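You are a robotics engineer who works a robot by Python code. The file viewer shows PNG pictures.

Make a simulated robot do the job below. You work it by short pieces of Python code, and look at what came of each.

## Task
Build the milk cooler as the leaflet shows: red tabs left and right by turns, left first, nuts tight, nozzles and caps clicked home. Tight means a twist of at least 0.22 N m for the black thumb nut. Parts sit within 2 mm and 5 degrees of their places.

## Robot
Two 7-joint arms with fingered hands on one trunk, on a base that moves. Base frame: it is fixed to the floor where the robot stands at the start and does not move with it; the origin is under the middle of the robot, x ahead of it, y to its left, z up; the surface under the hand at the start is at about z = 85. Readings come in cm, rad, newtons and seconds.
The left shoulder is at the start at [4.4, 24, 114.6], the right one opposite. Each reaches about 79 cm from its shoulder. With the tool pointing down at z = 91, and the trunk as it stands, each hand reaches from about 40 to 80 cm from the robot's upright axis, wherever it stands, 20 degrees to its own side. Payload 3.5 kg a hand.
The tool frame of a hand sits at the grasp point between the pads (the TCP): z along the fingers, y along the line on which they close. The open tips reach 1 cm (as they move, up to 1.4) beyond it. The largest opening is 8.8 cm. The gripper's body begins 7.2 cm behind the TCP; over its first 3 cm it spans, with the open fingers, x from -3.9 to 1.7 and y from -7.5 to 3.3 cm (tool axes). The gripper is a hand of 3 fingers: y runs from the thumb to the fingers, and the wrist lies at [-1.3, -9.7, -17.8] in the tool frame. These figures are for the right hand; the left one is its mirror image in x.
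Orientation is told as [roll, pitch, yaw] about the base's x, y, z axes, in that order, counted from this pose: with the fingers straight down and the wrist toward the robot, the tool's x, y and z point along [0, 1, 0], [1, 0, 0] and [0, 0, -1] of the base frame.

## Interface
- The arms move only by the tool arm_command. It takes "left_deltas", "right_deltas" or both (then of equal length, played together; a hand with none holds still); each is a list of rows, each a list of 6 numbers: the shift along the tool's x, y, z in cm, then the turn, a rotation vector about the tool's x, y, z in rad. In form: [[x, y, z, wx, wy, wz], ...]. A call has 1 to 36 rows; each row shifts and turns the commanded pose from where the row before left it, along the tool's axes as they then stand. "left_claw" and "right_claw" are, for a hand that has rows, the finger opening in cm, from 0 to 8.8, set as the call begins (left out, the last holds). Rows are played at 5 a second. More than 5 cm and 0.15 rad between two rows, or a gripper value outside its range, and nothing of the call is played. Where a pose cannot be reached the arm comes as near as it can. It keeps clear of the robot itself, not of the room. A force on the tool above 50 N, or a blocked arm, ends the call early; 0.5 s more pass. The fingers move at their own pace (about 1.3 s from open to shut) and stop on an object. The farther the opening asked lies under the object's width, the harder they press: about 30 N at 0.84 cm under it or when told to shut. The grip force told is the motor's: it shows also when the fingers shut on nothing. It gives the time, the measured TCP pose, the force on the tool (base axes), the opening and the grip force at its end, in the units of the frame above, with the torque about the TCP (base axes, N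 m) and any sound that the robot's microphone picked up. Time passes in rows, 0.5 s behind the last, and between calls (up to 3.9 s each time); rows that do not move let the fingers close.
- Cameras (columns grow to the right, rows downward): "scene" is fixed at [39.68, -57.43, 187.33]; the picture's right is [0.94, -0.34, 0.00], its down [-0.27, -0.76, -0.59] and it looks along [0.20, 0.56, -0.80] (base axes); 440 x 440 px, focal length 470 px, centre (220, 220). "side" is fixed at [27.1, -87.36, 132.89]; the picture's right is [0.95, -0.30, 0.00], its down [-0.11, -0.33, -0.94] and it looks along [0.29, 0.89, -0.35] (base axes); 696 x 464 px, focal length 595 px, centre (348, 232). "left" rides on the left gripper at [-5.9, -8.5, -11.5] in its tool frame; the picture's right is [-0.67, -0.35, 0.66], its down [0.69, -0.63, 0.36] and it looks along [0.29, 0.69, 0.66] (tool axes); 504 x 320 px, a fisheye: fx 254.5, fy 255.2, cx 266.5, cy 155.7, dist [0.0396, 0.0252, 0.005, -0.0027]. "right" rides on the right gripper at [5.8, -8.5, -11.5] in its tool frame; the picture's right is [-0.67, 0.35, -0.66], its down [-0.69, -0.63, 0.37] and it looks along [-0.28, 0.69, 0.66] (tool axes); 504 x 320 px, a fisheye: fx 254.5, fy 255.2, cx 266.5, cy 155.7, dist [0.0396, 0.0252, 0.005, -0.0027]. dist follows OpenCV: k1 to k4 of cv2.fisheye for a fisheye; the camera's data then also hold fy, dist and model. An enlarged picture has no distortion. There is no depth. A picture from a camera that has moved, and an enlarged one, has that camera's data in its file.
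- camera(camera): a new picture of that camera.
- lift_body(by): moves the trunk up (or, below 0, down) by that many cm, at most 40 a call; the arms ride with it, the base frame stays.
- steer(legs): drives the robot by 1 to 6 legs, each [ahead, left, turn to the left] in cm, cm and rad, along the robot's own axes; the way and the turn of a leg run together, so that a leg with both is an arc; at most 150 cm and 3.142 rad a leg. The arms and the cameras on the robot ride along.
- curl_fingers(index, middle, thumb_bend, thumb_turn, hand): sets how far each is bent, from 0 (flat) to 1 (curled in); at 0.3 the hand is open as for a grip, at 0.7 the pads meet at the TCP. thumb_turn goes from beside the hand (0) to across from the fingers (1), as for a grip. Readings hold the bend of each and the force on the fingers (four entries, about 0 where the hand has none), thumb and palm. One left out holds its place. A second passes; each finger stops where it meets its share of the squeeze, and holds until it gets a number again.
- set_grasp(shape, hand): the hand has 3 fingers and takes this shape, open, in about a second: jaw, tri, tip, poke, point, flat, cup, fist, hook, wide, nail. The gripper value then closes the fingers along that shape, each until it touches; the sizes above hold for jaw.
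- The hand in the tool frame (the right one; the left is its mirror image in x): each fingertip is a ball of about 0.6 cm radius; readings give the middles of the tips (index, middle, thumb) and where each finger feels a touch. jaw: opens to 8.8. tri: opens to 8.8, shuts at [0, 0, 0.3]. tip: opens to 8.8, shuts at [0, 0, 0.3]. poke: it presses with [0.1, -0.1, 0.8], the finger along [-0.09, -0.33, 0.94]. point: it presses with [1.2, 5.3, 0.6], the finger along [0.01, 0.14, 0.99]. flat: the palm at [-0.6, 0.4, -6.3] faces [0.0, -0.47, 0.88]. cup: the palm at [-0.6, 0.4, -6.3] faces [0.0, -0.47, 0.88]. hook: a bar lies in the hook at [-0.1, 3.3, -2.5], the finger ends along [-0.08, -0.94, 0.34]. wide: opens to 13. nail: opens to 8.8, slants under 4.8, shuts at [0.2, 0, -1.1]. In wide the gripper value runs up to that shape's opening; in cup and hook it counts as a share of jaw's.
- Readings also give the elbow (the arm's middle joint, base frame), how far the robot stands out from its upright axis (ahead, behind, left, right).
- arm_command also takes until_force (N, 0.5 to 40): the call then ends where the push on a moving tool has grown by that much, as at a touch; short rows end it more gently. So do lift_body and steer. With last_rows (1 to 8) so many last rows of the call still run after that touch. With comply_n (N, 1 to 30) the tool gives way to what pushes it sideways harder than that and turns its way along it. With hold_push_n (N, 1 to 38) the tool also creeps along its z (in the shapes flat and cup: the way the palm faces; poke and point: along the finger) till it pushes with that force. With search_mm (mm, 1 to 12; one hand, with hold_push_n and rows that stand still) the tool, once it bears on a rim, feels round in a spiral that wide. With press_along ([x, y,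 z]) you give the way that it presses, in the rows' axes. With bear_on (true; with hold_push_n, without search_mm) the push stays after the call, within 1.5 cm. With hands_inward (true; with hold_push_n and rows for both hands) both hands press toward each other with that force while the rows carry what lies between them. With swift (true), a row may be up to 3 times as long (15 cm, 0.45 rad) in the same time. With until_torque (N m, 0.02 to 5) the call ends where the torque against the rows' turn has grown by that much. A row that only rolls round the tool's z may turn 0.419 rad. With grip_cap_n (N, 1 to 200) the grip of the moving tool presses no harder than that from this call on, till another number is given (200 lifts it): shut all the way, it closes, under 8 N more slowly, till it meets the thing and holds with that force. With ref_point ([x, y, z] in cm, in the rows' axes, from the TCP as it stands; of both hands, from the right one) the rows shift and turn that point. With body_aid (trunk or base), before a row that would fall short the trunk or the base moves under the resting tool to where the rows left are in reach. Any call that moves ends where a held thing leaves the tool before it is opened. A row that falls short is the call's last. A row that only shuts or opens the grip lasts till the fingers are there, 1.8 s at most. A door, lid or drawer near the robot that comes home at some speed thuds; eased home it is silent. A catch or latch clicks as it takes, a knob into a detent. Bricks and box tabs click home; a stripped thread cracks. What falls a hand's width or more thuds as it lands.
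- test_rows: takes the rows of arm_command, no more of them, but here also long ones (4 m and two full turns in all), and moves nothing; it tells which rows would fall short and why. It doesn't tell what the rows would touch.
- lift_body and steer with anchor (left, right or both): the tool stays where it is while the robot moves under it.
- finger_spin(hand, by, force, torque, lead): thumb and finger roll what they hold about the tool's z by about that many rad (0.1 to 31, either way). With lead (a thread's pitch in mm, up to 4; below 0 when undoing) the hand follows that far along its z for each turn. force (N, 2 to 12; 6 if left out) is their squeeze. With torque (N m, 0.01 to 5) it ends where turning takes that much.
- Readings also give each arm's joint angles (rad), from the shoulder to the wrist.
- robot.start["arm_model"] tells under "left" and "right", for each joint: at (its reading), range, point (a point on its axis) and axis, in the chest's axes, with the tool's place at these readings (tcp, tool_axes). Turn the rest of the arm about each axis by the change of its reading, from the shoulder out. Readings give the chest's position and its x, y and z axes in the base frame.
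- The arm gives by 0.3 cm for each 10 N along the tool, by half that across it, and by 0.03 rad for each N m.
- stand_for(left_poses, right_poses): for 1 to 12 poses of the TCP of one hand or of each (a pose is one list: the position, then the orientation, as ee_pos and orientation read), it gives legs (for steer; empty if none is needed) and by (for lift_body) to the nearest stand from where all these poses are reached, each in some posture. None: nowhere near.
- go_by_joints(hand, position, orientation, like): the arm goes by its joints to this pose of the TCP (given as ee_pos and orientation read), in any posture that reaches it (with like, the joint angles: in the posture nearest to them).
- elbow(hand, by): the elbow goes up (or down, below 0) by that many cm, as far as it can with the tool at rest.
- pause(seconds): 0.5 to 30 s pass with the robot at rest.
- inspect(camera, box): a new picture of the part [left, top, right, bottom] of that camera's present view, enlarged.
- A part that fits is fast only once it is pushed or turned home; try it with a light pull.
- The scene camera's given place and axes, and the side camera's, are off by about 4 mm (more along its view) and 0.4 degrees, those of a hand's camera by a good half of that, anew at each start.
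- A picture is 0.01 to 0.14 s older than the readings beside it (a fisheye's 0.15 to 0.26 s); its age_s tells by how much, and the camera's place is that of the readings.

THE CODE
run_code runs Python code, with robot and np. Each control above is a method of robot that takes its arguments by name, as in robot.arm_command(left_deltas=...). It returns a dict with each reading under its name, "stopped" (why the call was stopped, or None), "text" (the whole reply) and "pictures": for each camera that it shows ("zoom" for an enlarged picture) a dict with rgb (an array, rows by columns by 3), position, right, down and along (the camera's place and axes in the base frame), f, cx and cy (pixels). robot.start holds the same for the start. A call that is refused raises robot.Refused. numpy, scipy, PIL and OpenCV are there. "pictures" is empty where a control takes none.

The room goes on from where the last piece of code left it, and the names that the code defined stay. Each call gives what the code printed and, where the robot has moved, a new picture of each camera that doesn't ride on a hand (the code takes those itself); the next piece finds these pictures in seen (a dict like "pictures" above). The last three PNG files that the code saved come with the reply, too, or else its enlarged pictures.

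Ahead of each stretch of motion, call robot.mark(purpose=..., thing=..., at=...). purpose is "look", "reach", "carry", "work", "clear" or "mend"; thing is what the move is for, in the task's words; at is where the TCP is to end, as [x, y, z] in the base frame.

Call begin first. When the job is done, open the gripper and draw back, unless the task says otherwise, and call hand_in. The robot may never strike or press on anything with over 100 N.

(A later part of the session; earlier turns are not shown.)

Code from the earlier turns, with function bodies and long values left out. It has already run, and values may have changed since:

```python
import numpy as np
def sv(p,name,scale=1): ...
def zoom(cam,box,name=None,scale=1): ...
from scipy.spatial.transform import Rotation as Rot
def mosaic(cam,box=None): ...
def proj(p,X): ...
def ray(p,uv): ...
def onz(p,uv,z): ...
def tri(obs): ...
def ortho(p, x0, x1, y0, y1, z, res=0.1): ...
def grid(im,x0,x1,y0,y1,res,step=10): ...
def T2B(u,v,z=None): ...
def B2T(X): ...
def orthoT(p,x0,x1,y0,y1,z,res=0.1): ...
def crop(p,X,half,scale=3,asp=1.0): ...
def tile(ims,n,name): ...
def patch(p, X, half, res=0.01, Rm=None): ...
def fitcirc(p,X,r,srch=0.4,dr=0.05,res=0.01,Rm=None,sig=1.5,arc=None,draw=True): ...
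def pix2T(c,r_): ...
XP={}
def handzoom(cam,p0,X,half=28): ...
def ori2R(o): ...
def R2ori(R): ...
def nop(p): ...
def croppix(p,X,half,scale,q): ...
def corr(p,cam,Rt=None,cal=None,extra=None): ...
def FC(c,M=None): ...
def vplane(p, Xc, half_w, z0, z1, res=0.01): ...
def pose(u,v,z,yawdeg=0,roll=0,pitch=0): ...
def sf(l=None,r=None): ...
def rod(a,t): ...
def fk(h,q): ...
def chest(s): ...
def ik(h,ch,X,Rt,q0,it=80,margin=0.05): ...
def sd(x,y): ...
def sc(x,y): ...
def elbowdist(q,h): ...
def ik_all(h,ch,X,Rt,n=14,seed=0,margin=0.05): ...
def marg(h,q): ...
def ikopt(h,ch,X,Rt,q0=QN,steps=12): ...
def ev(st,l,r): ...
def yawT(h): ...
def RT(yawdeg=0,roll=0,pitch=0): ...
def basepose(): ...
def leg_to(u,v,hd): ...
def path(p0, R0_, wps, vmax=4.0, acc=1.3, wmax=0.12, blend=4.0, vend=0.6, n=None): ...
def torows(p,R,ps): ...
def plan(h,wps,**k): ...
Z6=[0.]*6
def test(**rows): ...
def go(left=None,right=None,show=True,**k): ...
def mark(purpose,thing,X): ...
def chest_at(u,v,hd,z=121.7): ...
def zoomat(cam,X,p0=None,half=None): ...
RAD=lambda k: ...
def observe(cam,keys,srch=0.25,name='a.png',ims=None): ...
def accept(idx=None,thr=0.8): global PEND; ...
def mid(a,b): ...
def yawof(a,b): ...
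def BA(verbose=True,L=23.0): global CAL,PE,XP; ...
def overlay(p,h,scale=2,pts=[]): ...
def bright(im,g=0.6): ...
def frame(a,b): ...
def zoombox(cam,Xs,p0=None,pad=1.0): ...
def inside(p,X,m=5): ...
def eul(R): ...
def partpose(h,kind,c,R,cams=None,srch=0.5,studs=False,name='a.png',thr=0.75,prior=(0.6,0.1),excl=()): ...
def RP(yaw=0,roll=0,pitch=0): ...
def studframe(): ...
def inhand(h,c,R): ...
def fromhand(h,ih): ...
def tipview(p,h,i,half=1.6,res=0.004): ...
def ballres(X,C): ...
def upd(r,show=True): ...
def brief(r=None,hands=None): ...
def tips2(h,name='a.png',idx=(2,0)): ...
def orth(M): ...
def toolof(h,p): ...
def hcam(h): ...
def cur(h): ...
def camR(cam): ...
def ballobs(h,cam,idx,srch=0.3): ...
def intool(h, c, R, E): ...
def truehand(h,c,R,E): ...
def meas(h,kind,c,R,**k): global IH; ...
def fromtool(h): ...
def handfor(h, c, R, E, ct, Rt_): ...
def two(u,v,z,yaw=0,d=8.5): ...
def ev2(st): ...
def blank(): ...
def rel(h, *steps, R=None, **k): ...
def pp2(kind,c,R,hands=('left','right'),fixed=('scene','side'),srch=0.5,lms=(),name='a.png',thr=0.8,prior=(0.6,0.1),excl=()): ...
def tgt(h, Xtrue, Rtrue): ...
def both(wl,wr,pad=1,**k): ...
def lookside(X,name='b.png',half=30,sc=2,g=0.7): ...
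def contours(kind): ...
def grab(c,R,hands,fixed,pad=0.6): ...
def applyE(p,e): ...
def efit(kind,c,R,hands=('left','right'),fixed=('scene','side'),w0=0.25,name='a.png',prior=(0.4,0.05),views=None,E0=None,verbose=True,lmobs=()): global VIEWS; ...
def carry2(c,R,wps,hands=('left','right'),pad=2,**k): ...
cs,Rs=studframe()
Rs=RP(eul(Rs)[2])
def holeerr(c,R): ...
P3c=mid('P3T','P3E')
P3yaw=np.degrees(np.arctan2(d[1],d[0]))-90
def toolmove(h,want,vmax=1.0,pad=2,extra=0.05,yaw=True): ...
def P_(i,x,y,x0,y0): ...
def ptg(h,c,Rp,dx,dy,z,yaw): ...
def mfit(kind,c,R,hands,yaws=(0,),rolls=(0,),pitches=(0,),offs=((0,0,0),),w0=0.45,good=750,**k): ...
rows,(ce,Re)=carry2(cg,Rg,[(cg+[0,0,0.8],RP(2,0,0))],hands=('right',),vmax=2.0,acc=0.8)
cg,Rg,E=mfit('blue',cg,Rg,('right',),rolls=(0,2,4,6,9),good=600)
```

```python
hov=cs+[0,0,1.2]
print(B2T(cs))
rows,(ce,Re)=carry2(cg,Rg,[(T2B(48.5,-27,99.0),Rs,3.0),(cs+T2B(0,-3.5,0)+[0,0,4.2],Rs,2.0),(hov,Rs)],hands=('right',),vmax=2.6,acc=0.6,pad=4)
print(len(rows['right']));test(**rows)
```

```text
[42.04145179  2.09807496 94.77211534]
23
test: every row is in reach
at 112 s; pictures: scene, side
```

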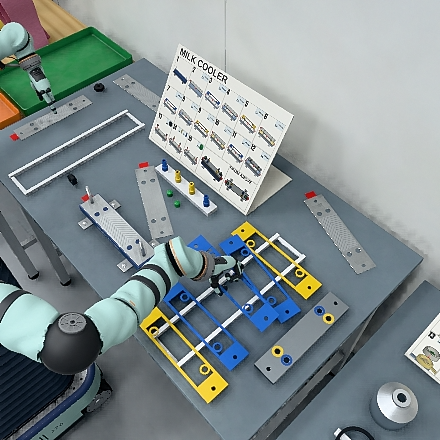

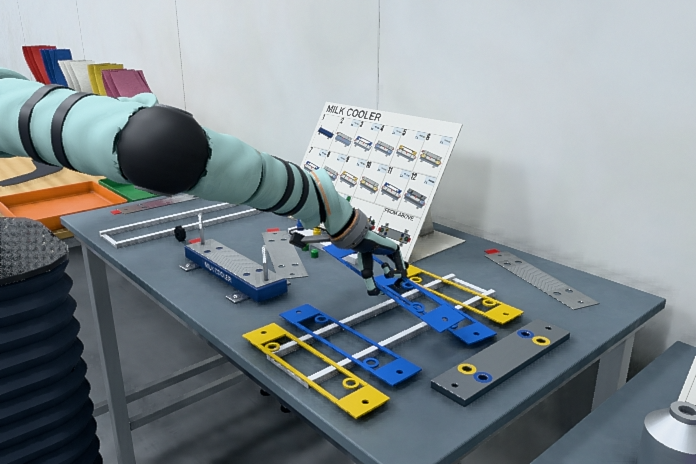

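```python
r=go(**rows)
cg,Rg,E=mfit('blue',ce,Re,('right',),rolls=(0,2,-2,4),good=600)
holeerr(cg,Rg)
```

```text
t 118.0 stopped None {'right_touch': [[0.06, 3.04, -2.61], [-0.72, 2.49, -2.41], [-0.04, -2.75, -2.32]]}
  right [42.4   0.79 93.68] rp [-0.64, -0.017] yaw -1.56 F [0.6 0.3 0.8] meanF [ 0.03  0.13 -0.09] M [-0.04 -0.02  0.03] gap 1.88 gf 5.9 ff [5.5, 4.0, 0.1, 0.0, 2.2, 0.0] tips [[0.19, 1.51, -1.12], [-0.69, -0.24, -4.95], [0.17, -1.37, -1.21]] q [ 1.28  0.75 -1.5   2.06  1.57 -2.53  2.38]
part [42.338  1.906 96.015] rpy [ 4.87 -2.42 -0.27] {'ri+1': '81/120', 'ri-1': '108/217', 'sc+1': '50/240', 'sc-1': '155/279', 'si+1': '119/234', 'si-1': '223/277'} sd [0.006 0.012 0.007] [0.04 0.1  0.04]
   right in tool [-0.461  0.218 -2.443] tilt [41.62 -1.79  0.18] true-read [-0.27  0.03  0.1 ] E [-0.06  0.17  0.05]
hole - stud {'SL': array([ 0.287, -0.23 ,  2.219]), 'SR': array([ 0.306, -0.154,  0.266])}
at 118 s; pictures: scene, side, a.png
```

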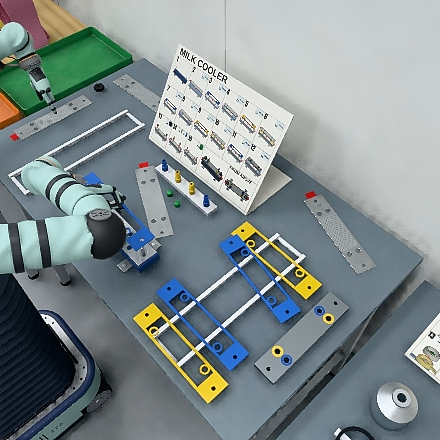

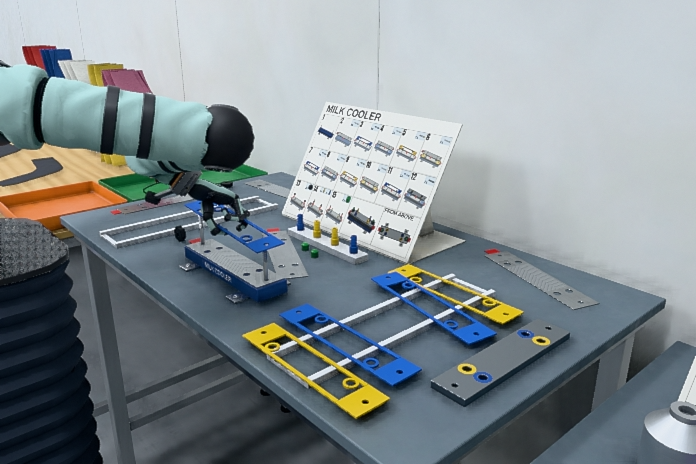

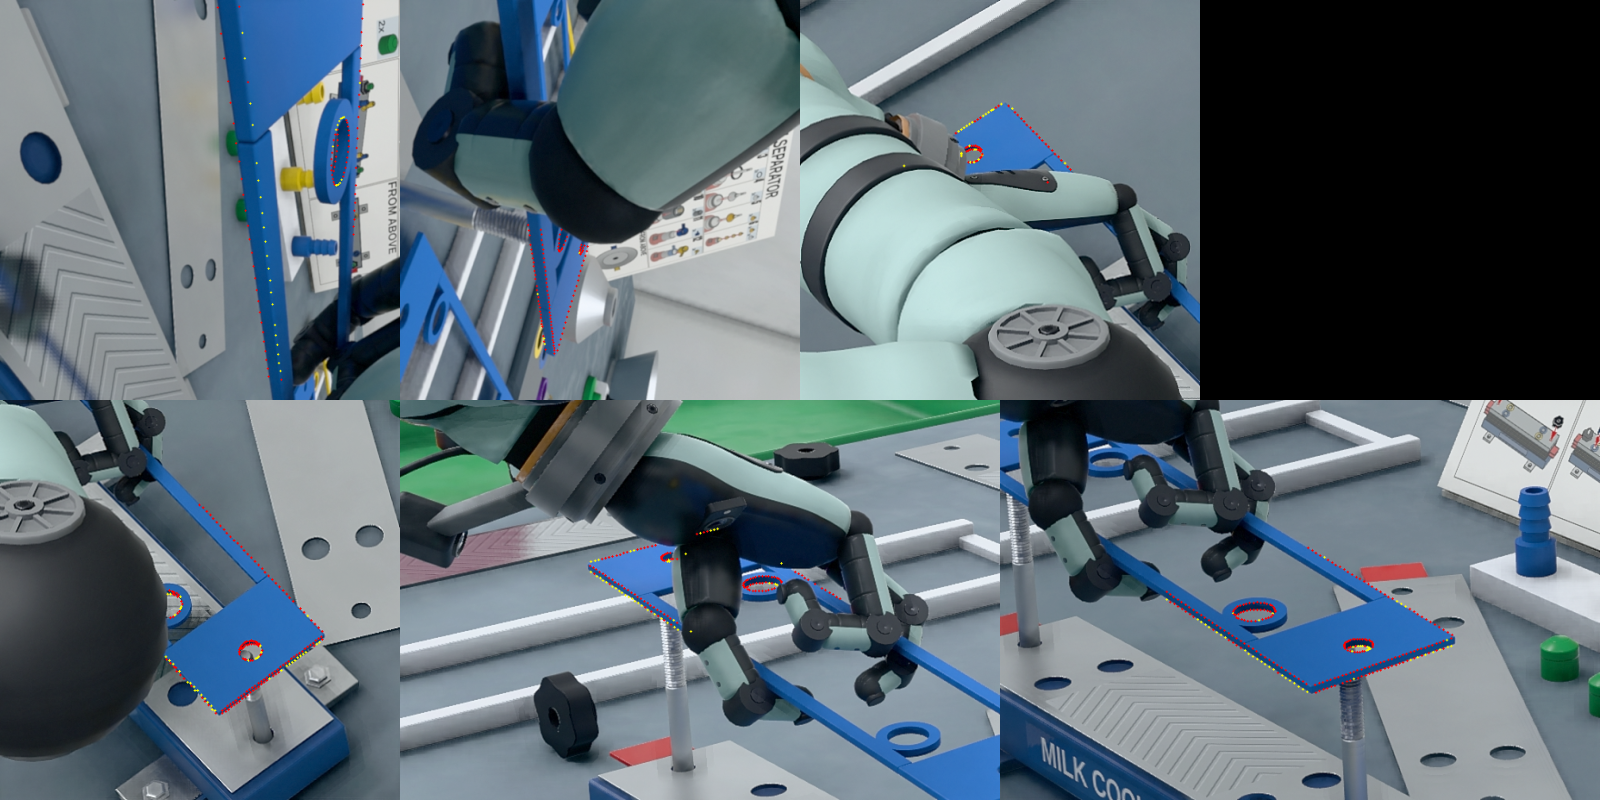

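```python
def partpose_for(dzL,dzR,dx=0,dy=0):
    ro=np.degrees(np.arcsin((dzL-dzR)/23.0))
    return cs+T2B(dx,dy,0)+[0,0,(dzL+dzR)/2],Rs@Rot.from_euler('x',ro,degrees=True).as_matrix()
c1,R1=partpose_for(1.6,0.4)
rows,(ce,Re)=carry2(cg,Rg,[(c1,R1)],hands=('right',),vmax=0.4,acc=0.4,pad=4)
r=go(**rows)
cg,Rg,E=mfit('blue',ce,Re,('right',),rolls=(0,2,-2,4),good=600)
holeerr(cg,Rg)
```

```text
t 119.3 stopped None {'right_touch': [[-0.09, 3.03, -2.67], [-0.66, 2.54, -2.26], [-0.11, -2.75, -2.35]]}
  right [41.79  0.89 93.4 ] rp [-0.673, 0.022] yaw -1.38 F [ 0.3 -1.6 -1. ] meanF [-0.22 -1.17 -0.23] M [ 0.01 -0.01 -0.02] gap 1.82 gf 4.1 ff [6.5, 4.3, 0.0, 0.0, 2.4, 0.0] tips [[0.19, 1.51, -1.12], [-0.73, -0.35, -4.77], [0.17, -1.37, -1.21]] q [ 1.36  0.73 -1.58  2.05  1.62 -2.49  2.38]
part [42.062  1.927 95.611] rpy [ 8.16  0.75 -0.48] {'ri+1': '28/110', 'ri-1': '54/217', 'sc+1': '23/241', 'sc-1': '113/279', 'si+1': '23/236', 'si-1': '41/277'} sd [0.008 0.017 0.015] [0.08 0.16 0.06]
   right in tool [-0.559  0.126 -2.268] tilt [46.59 -0.87  0.43] true-read [0.08 0.07 0.09] E [-0.01  0.03 -0.05]
hole - stud {'SL': array([ 0.115, -0.285,  2.472]), 'SR': array([-0.073, -0.058, -0.793])}
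at 119 s; pictures: scene, side, a.png
```

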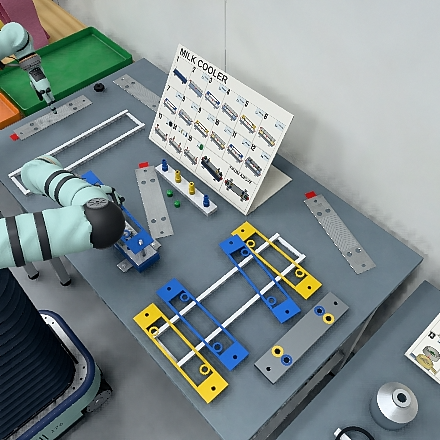

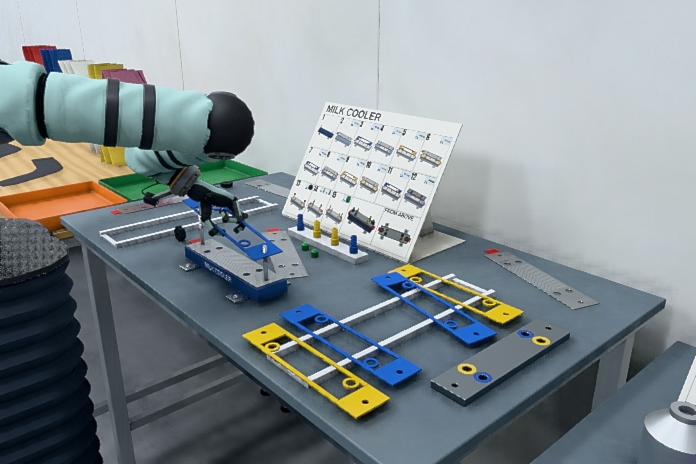

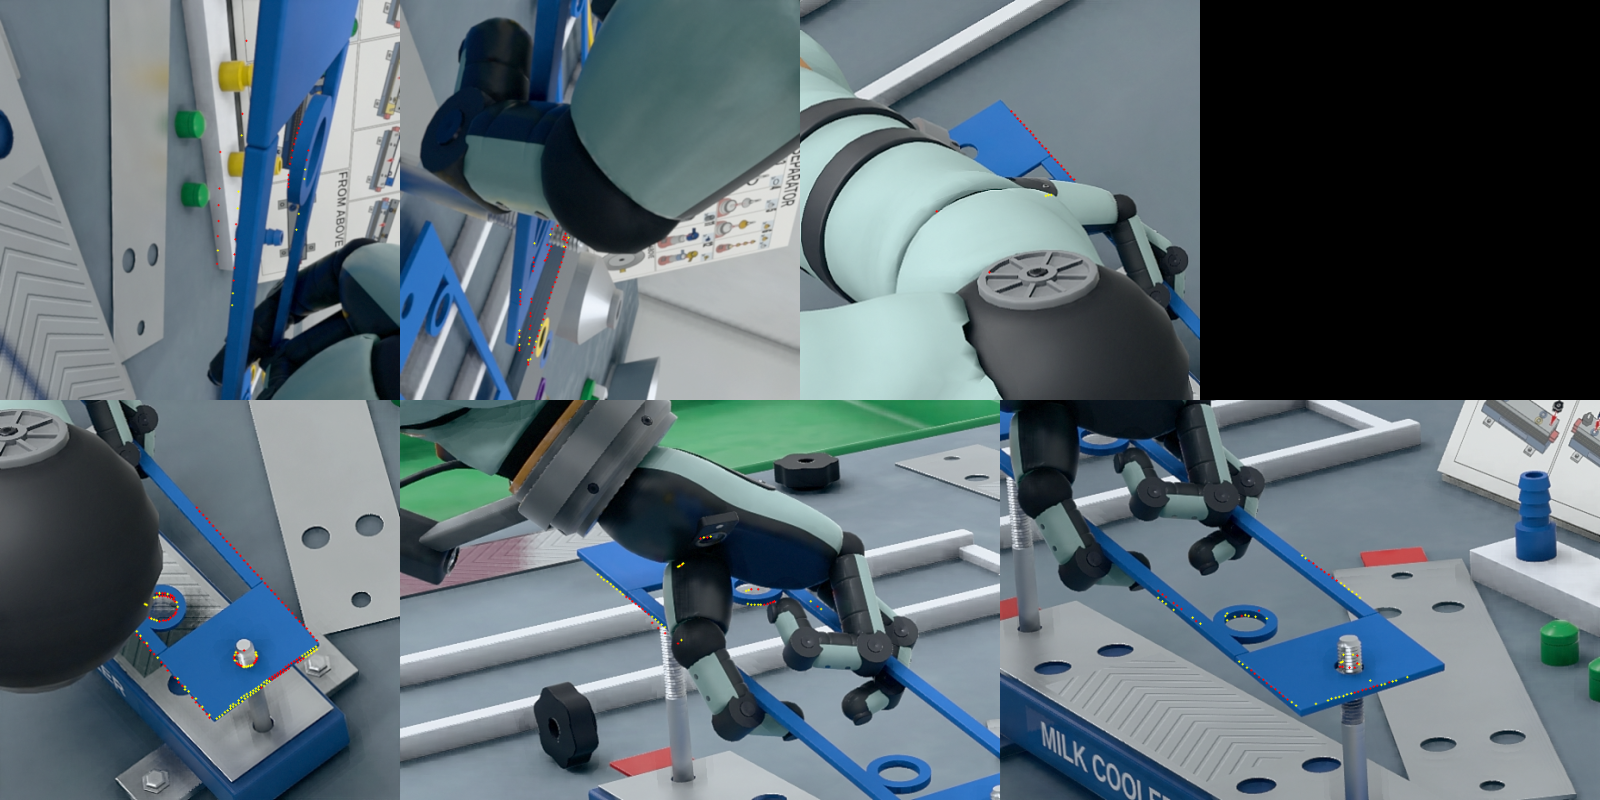

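```python
upd(robot.pause(seconds=0.6))
c1,R1=partpose_for(2.9,-1.2,0,-0.15)
cg,Rg,E=mfit('blue',c1,R1,('right',),rolls=(0,1.5,-1.5,3,4.5),good=520)
holeerr(cg,Rg)
p=hcam('left');print(proj(p,XP['SL']))
```

```text
t 119.9 stopped None {'right_touch': [[-0.08, 3.07, -2.59], [-0.6, 2.56, -2.29], [-0.1, -2.69, -2.3]]}
  right [41.79  0.89 93.4 ] rp [-0.673, 0.022] yaw -1.38 F [-0.5 -1.2 -0.5] meanF [-0.43 -0.92 -0.2 ] M [-0.   -0.03  0.02] gap 1.82 gf 4.3 ff [6.6, 4.4, 0.0, 0.1, 2.4, 0.1] tips [[0.19, 1.51, -1.12], [-0.73, -0.35, -4.77], [0.17, -1.37, -1.21]] q [ 1.36  0.73 -1.58  2.05  1.62 -2.49  2.38]
part [42.008  2.018 95.762] rpy [ 1.028e+01 -5.800e-01 -1.000e-02] {'ri+1': '103/111', 'ri-1': '109/217', 'sc+1': '42/241', 'sc-1': '158/279', 'si+1': '66/237', 'si-1': '191/279'} sd [0.006 0.012 0.009] [0.05 0.09 0.05]
   right in tool [-0.522  0.113 -2.424] tilt [ 4.881e+01 -2.210e+00 -2.000e-02] true-read [0.03 0.03 0.14] E [-0.05 -0.   -0.02]
hole - stud {'SL': array([-0.075, -0.261,  3.044]), 'SR': array([ 0.008,  0.102, -1.064])}
[212.8217781 -28.672966 ]
at 120 s; pictures: scene, side, a.png
```

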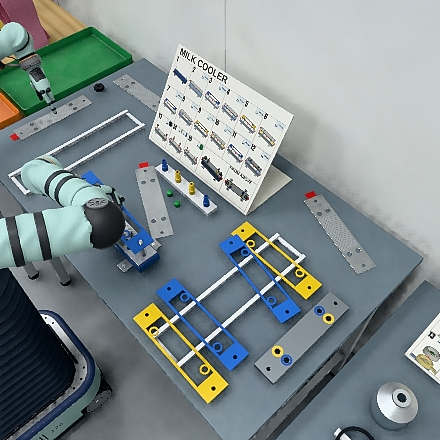

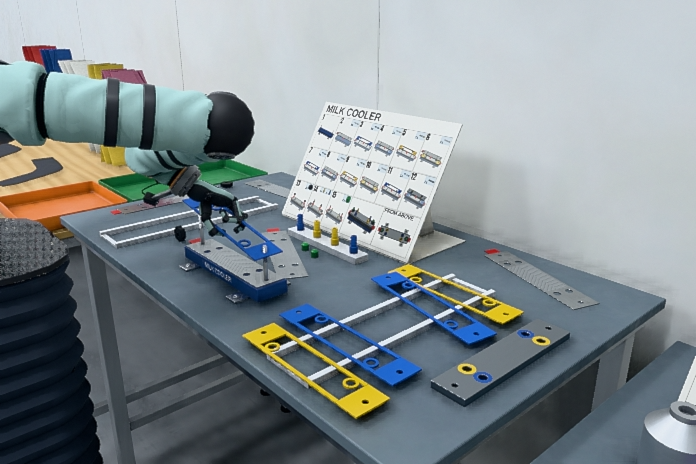

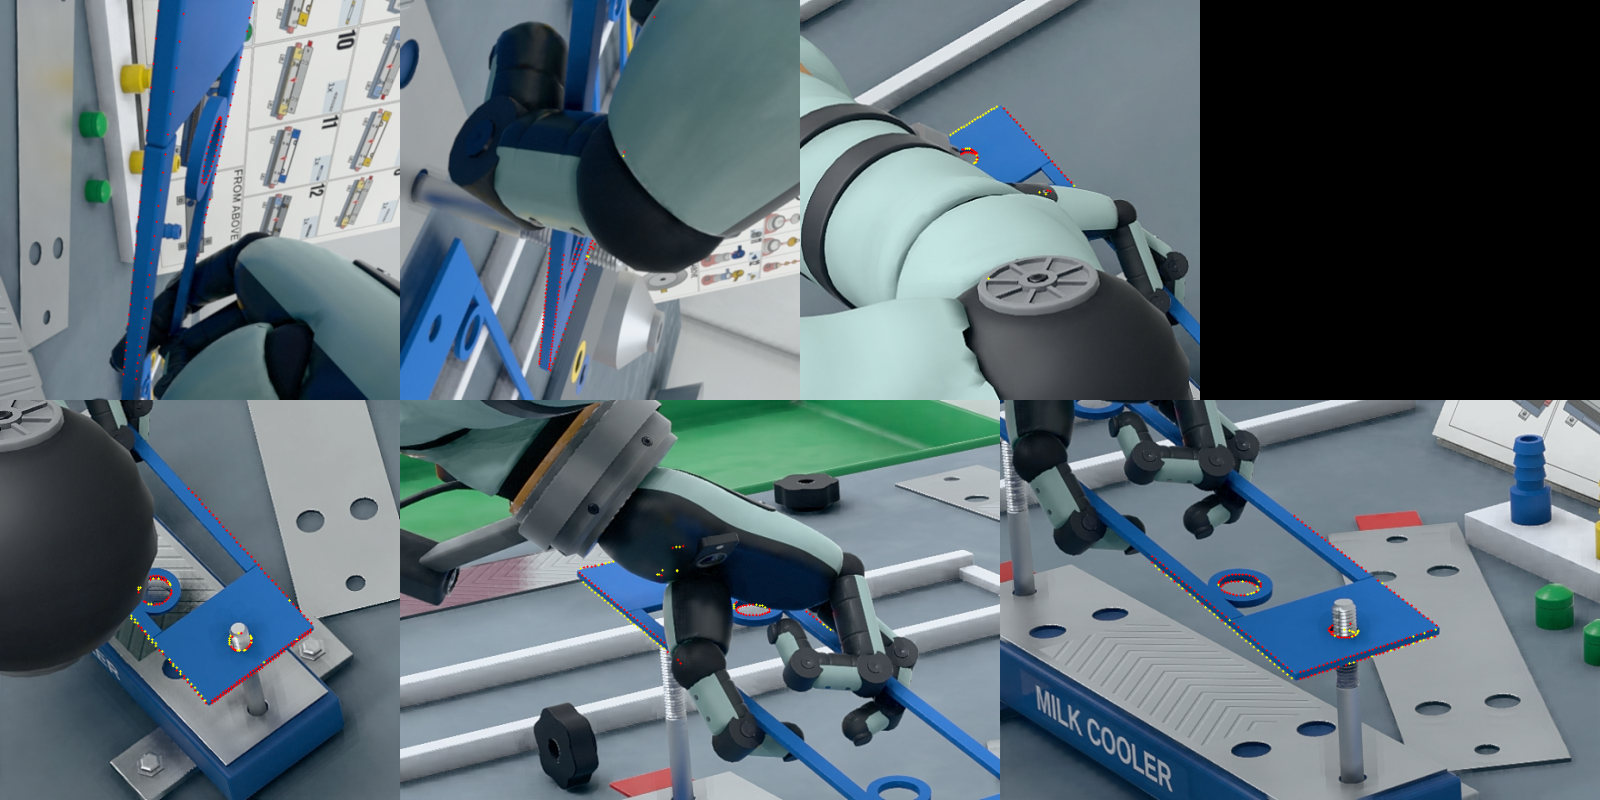

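```python
c1,R1=partpose_for(0.5,-0.9,0,0.0)
rows,(ce,Re)=carry2(cg,Rg,[(c1,R1)],hands=('right',),vmax=0.5,acc=0.4,pad=4)
print(len(rows['right']));test(**rows)
r=go(**rows)
cg,Rg,E=mfit('blue',ce,Re,('right',),rolls=(0,1.5,-1.5,3,4.5),good=520)
holeerr(cg,Rg)
```

```text
7
test: every row is in reach
t 121.4 stopped None {'right_touch': [[-0.06, 3.17, -2.58], [-0.58, 2.48, -2.26], [-0.08, -2.63, -2.38]]}
  right [41.87  0.84 92.53] rp [-0.796, 0.028] yaw -1.50 F [ 0.5 -0.6 -0.7] meanF [-0.16 -0.19 -0.41] M [-0.01  0.01 -0.02] gap 1.82 gf 4.3 ff [6.7, 4.1, 0.0, 0.0, 2.3, 0.1] tips [[0.19, 1.51, -1.12], [-0.73, -0.35, -4.77], [0.17, -1.37, -1.21]] q [ 1.46  0.64 -1.74  1.96  1.69 -2.48  2.42]
part [42.018  2.112 94.624] rpy [4.21 0.11 0.58] {'ri+1': '103/110', 'ri-1': '111/217', 'sc+1': '16/241', 'sc-1': '156/281', 'si+1': '29/233', 'si-1': '173/276'} sd [0.009 0.013 0.01 ] [0.05 0.1  0.06]
   right in tool [-0.472  0.066 -2.484] tilt [49.85 -2.63  0.42] true-read [-0.01 -0.17  0.02] E [0.06 0.01 0.06]
hole - stud {'SL': array([-0.162, -0.015,  0.698]), 'SR': array([ 0.114,  0.042, -0.993])}
at 121 s; pictures: scene, side, a.png
```

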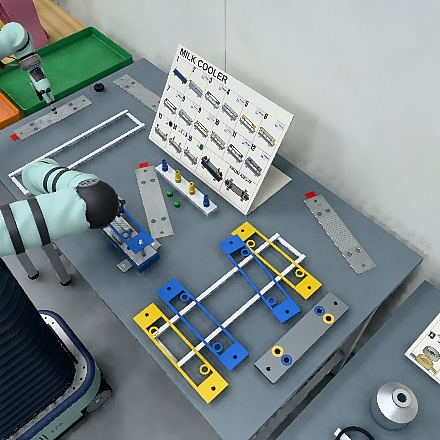

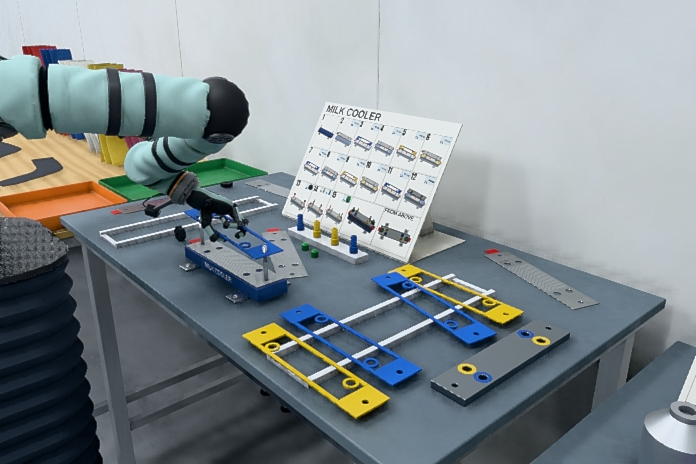

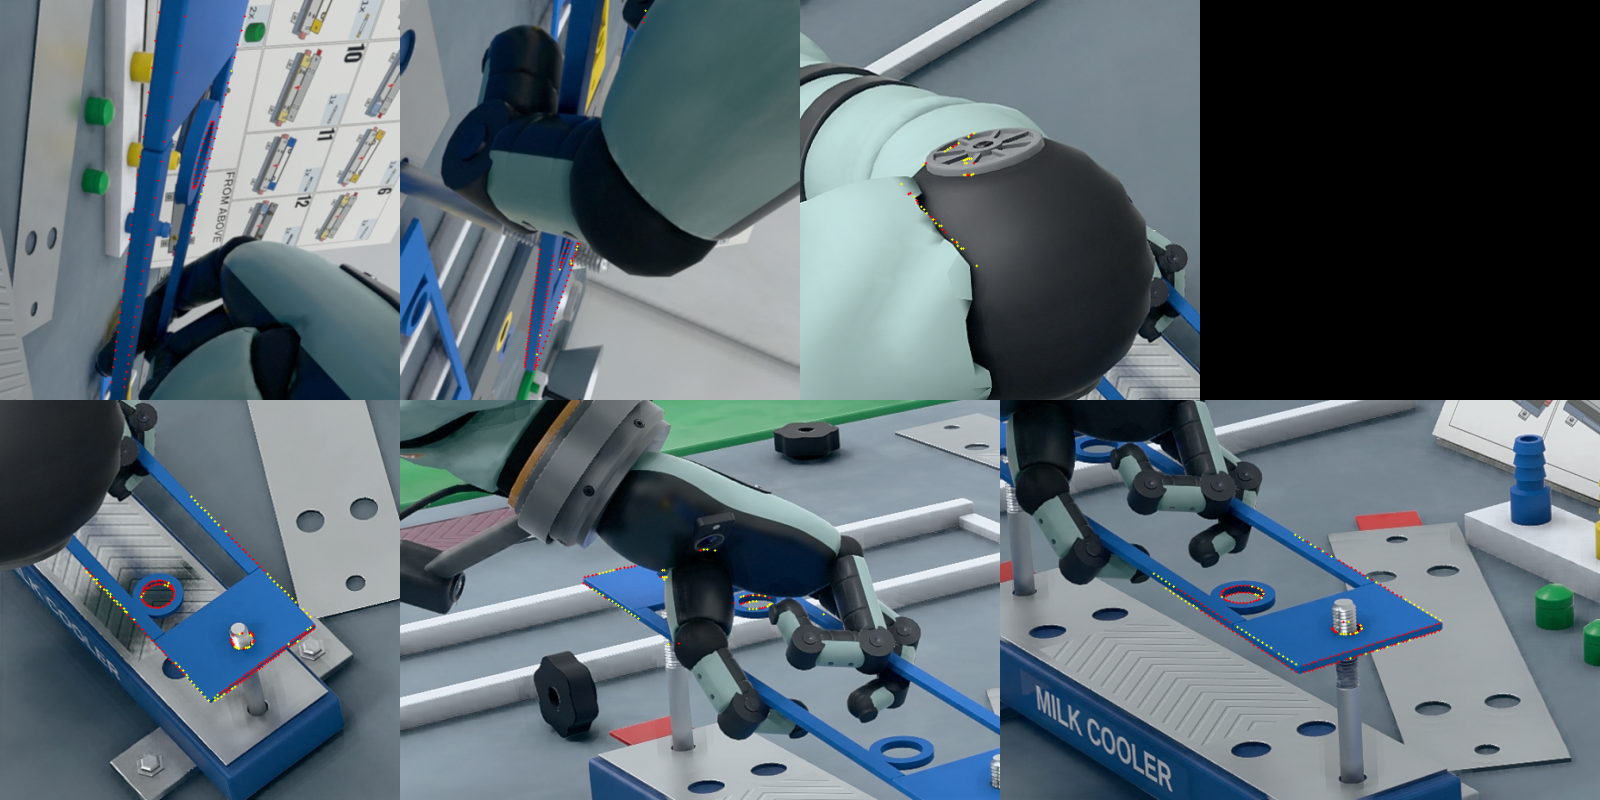

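```python
c0,R0p=partpose_for(0.55,-1.0,0.02,0.0)
c1,R1=partpose_for(-0.9,-1.7,0.02,0.0)
rows,(ce,Re)=carry2(cg,Rg,[(c0,R0p,0.03),(c1,R1)],hands=('right',),vmax=0.25,acc=0.4,pad=3)
print(len(rows['right']));test(**rows)
r=go(**rows,until_force=3)
cg,Rg,E=mfit('blue',ce,Re,('right',),rolls=(0,1.5,-1.5,3,4.5),good=520)
holeerr(cg,Rg)
```

```text
8
test: every row is in reach
t 123.2 stopped None {'right_touch': [[-0.1, 3.12, -2.6], [-0.62, 2.5, -2.4], [-0.18, -2.8, -2.27]]}
  right [41.89  0.77 91.53] rp [-0.829, 0.025] yaw -2.01 F [-0.2  0.4 -0.4] meanF [ 0.18  0.29 -0.16] M [ 0.02 -0.01  0.03] gap 1.8 gf 4.3 ff [7.0, 4.2, 0.0, 0.1, 2.3, 0.1] tips [[0.19, 1.51, -1.12], [-0.73, -0.35, -4.77], [0.05, -1.38, -1.21]] q [ 1.49  0.59 -1.82  1.92  1.69 -2.43  2.43]
part [42.1    2.091 93.52 ] rpy [3.74 0.48 0.16] {'ri+1': '99/111', 'ri-1': '101/217', 'sc+1': '1/241', 'sc-1': '185/281', 'si+1': '73/233', 'si-1': '198/276'} sd [0.009 0.013 0.009] [0.05 0.09 0.06]
   right in tool [-0.501  0.095 -2.462] tilt [51.13 -2.19  0.75] true-read [ 0.01 -0.15 -0.04] E [0.05 0.03 0.04]
hole - stud {'SL': array([ 0.009, -0.029, -0.501]), 'SR': array([ 0.108,  0.014, -2.004])}
at 123 s; pictures: scene, side, a.png
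```

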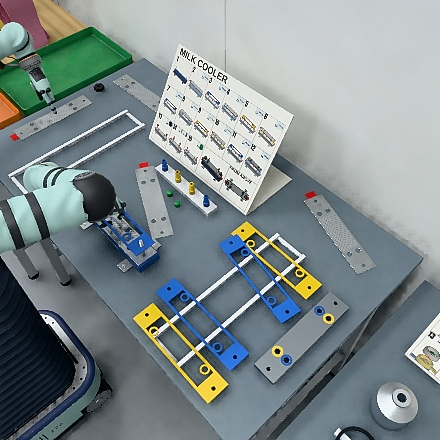

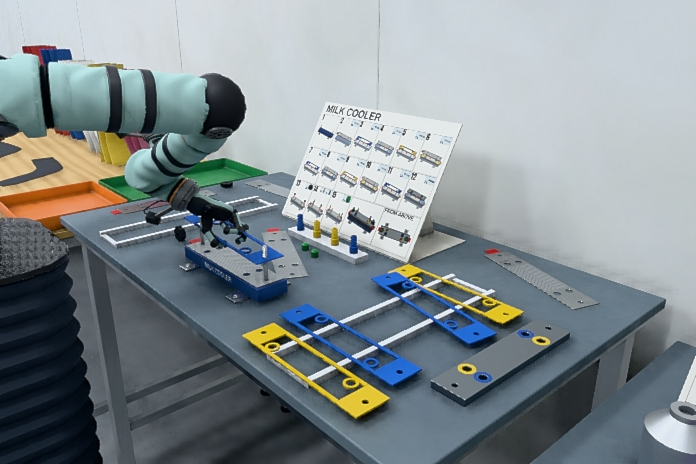

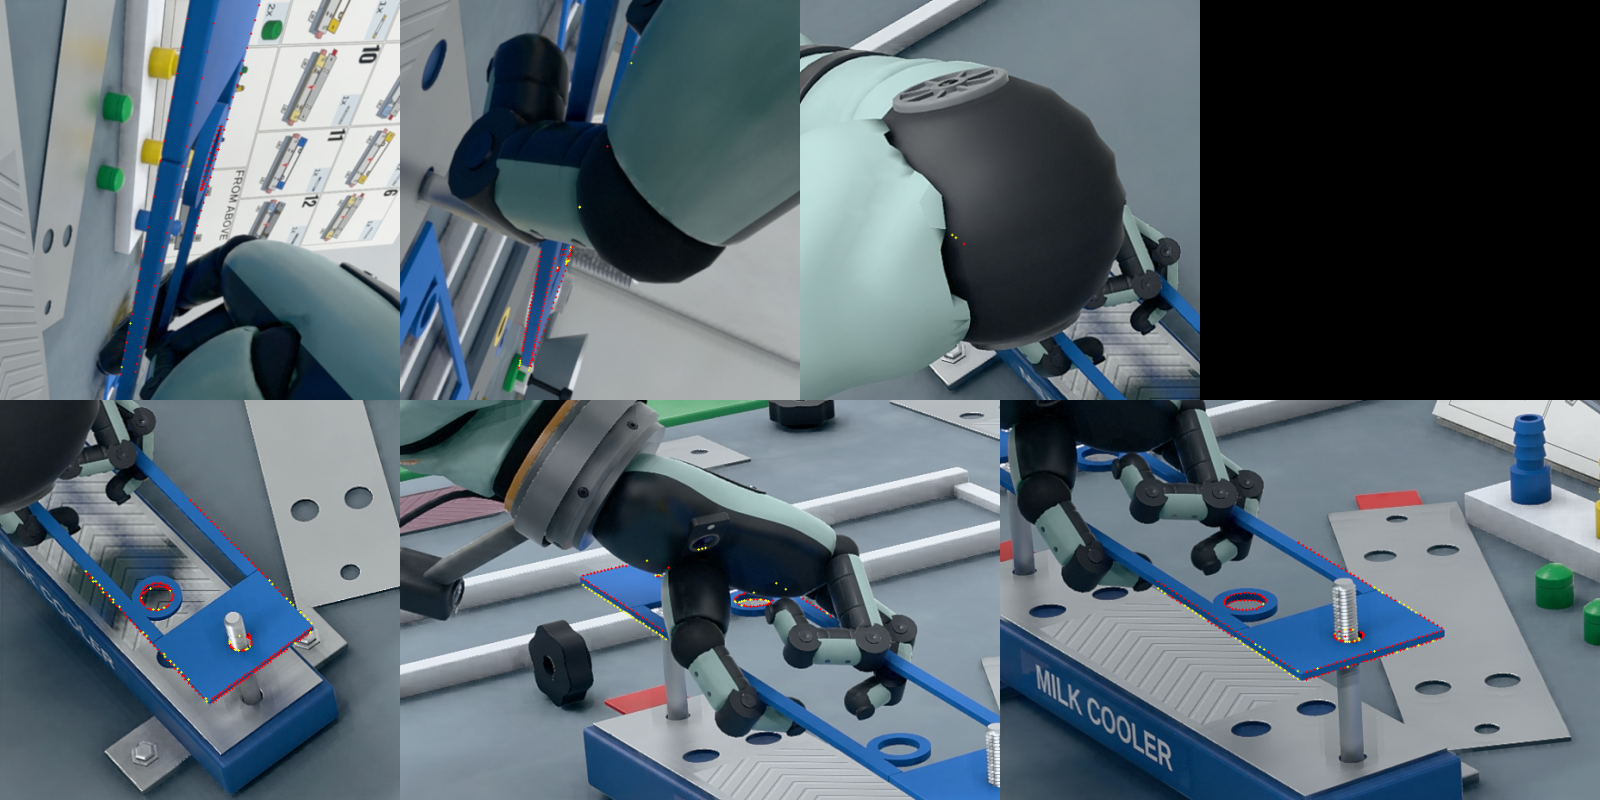

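```python
c1,R1=partpose_for(-2.3,-3.0,0.03,0.0)
rows,(ce,Re)=carry2(cg,Rg,[(c1,R1)],hands=('right',),vmax=0.5,acc=0.4,pad=1)
print(len(rows['right']));test(**rows)
r=go(**rows,until_force=3)
if not r['stopped']:
    mark('clear','blue gasket',cur('right')[0]+[0,0,8])
    r=go(right=[Z6]*4,right_claw=7.0,grip_cap_n=7)
lookside(cs-[0,0,5],'a.png',16)
```

```text
5
test: every row is in reach
t 124.4 stopped None {'right_touch': [[-0.09, 3.12, -2.57], [-0.61, 2.46, -2.28], [-0.18, -2.66, -2.32]]}
  right [41.69  0.58 90.12] rp [-0.866, 0.015] yaw -2.53 F [-0.3  0.7 -0.6] meanF None M [0.02 0.04 0.  ] gap 1.8 gf 4.4 ff [6.9, 4.3, 0.0, 0.0, 2.3, 0.1] tips [[0.19, 1.51, -1.12], [-0.73, -0.35, -4.77], [0.05, -1.38, -1.21]] q [ 1.48  0.55 -1.86  1.87  1.7  -2.44  2.46]
t 126.6 stopped None {}
  right [41.69  0.55 90.13] rp [-0.866, 0.015] yaw -2.53 F [-0.9  0.  -0.1] meanF [ 0.1   0.18 -0.15] M [ 0.01 -0.   -0.03] gap 7.0 gf 0.0 ff [0.0, 0.0, 0.1, 0.1, 0.0, 0.0] tips [[0.02, 4.16, 0.25], [-0.77, -0.27, -3.95], [0.04, -4.18, 0.19]] q [ 1.48  0.55 -1.86  1.87  1.7  -2.44  2.46]
at 127 s; pictures: scene, side, a.png
```

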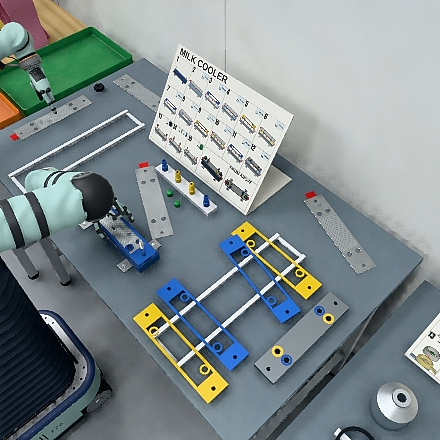

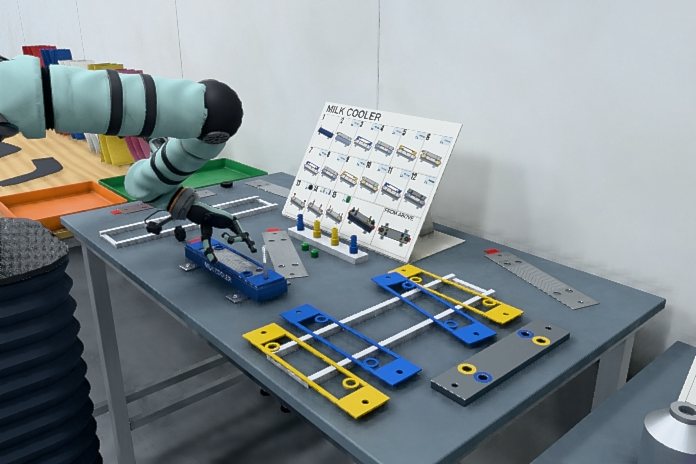

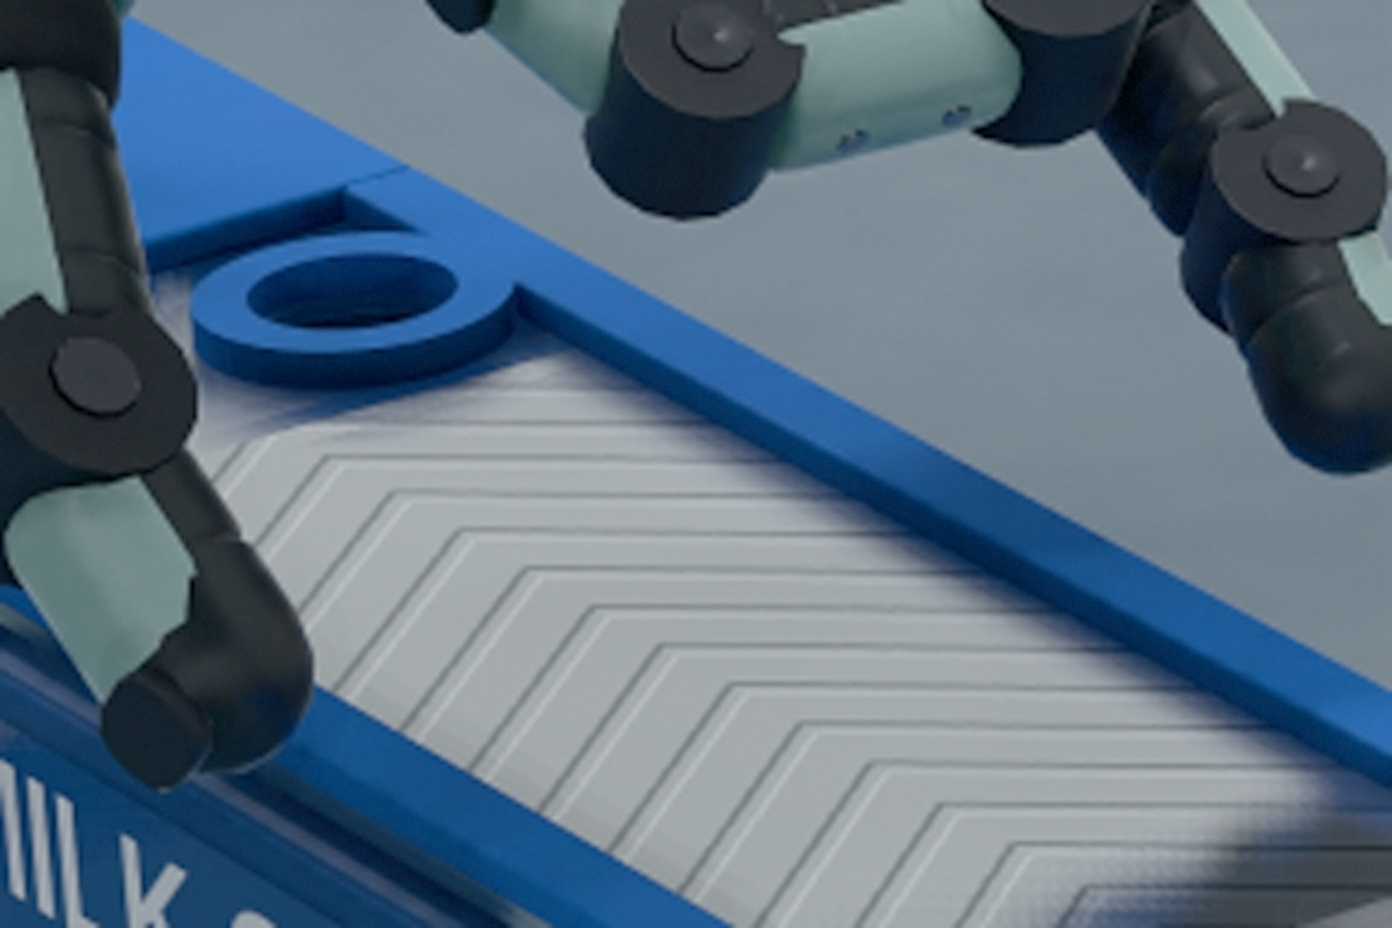

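```python
X,Rh=cur('right')
W=T2B(46,6,101.5)
mark('clear','blue gasket',W)
rows=plan('right',[(X+[0,0,6.5],None,2.5),(W,RT(0))],vmax=3.0)
print(len(rows));test(right=rows)
r=go(right=rows+[Z6]*2,right_claw=5.8)
cg,Rg,E=mfit('blue',np.r_[cs[:2],88.53],Rs,('right',),good=600)
holeerr(cg,Rg)
print(B2T(P3c),P3yaw)
```

```text
12
test: every row is in reach
t 129.5 stopped None {}
  right [ 46.23   6.31 101.61] rp [-0.003, -0.005] yaw -0.18 F [-1.1  0.2 -0.4] meanF [0.66 0.14 0.24] M [ 0.02 -0.02 -0.02] gap 5.79 gf 0.0 ff [0.1, 0.0, 0.1, 0.1, 0.0, 0.0] tips [[0.0, 3.49, -0.49], [-0.7, -0.31, -3.9], [0.0, -3.54, -0.6]] q [ 1.37  1.01 -1.27  2.12  1.36 -1.68  2.  ]
part [42.017  2.087 88.545] rpy [-0.01  0.1   0.07] {'ri+1': '102/194', 'ri-1': '40/64', 'sc+1': '2/240', 'sc-1': '145/280', 'si+1': '156/233', 'si-1': '194/275'} sd [0.007 0.014 0.009] [0.05 0.11 0.04]
   right in tool [-3.83  -4.121 12.829] tilt [0.11 0.22 0.3 ] true-read [-0.1  -0.38 -0.23] E [ 0.01 -0.02 -0.14]
hole - stud {'SL': array([-0.061, -0.007, -6.227]), 'SR': array([ 0.013, -0.014, -6.227])}
[53.8784443  54.87094606 85.24873143] -90.29339282235844
at 130 s; pictures: scene, side, a.png
```

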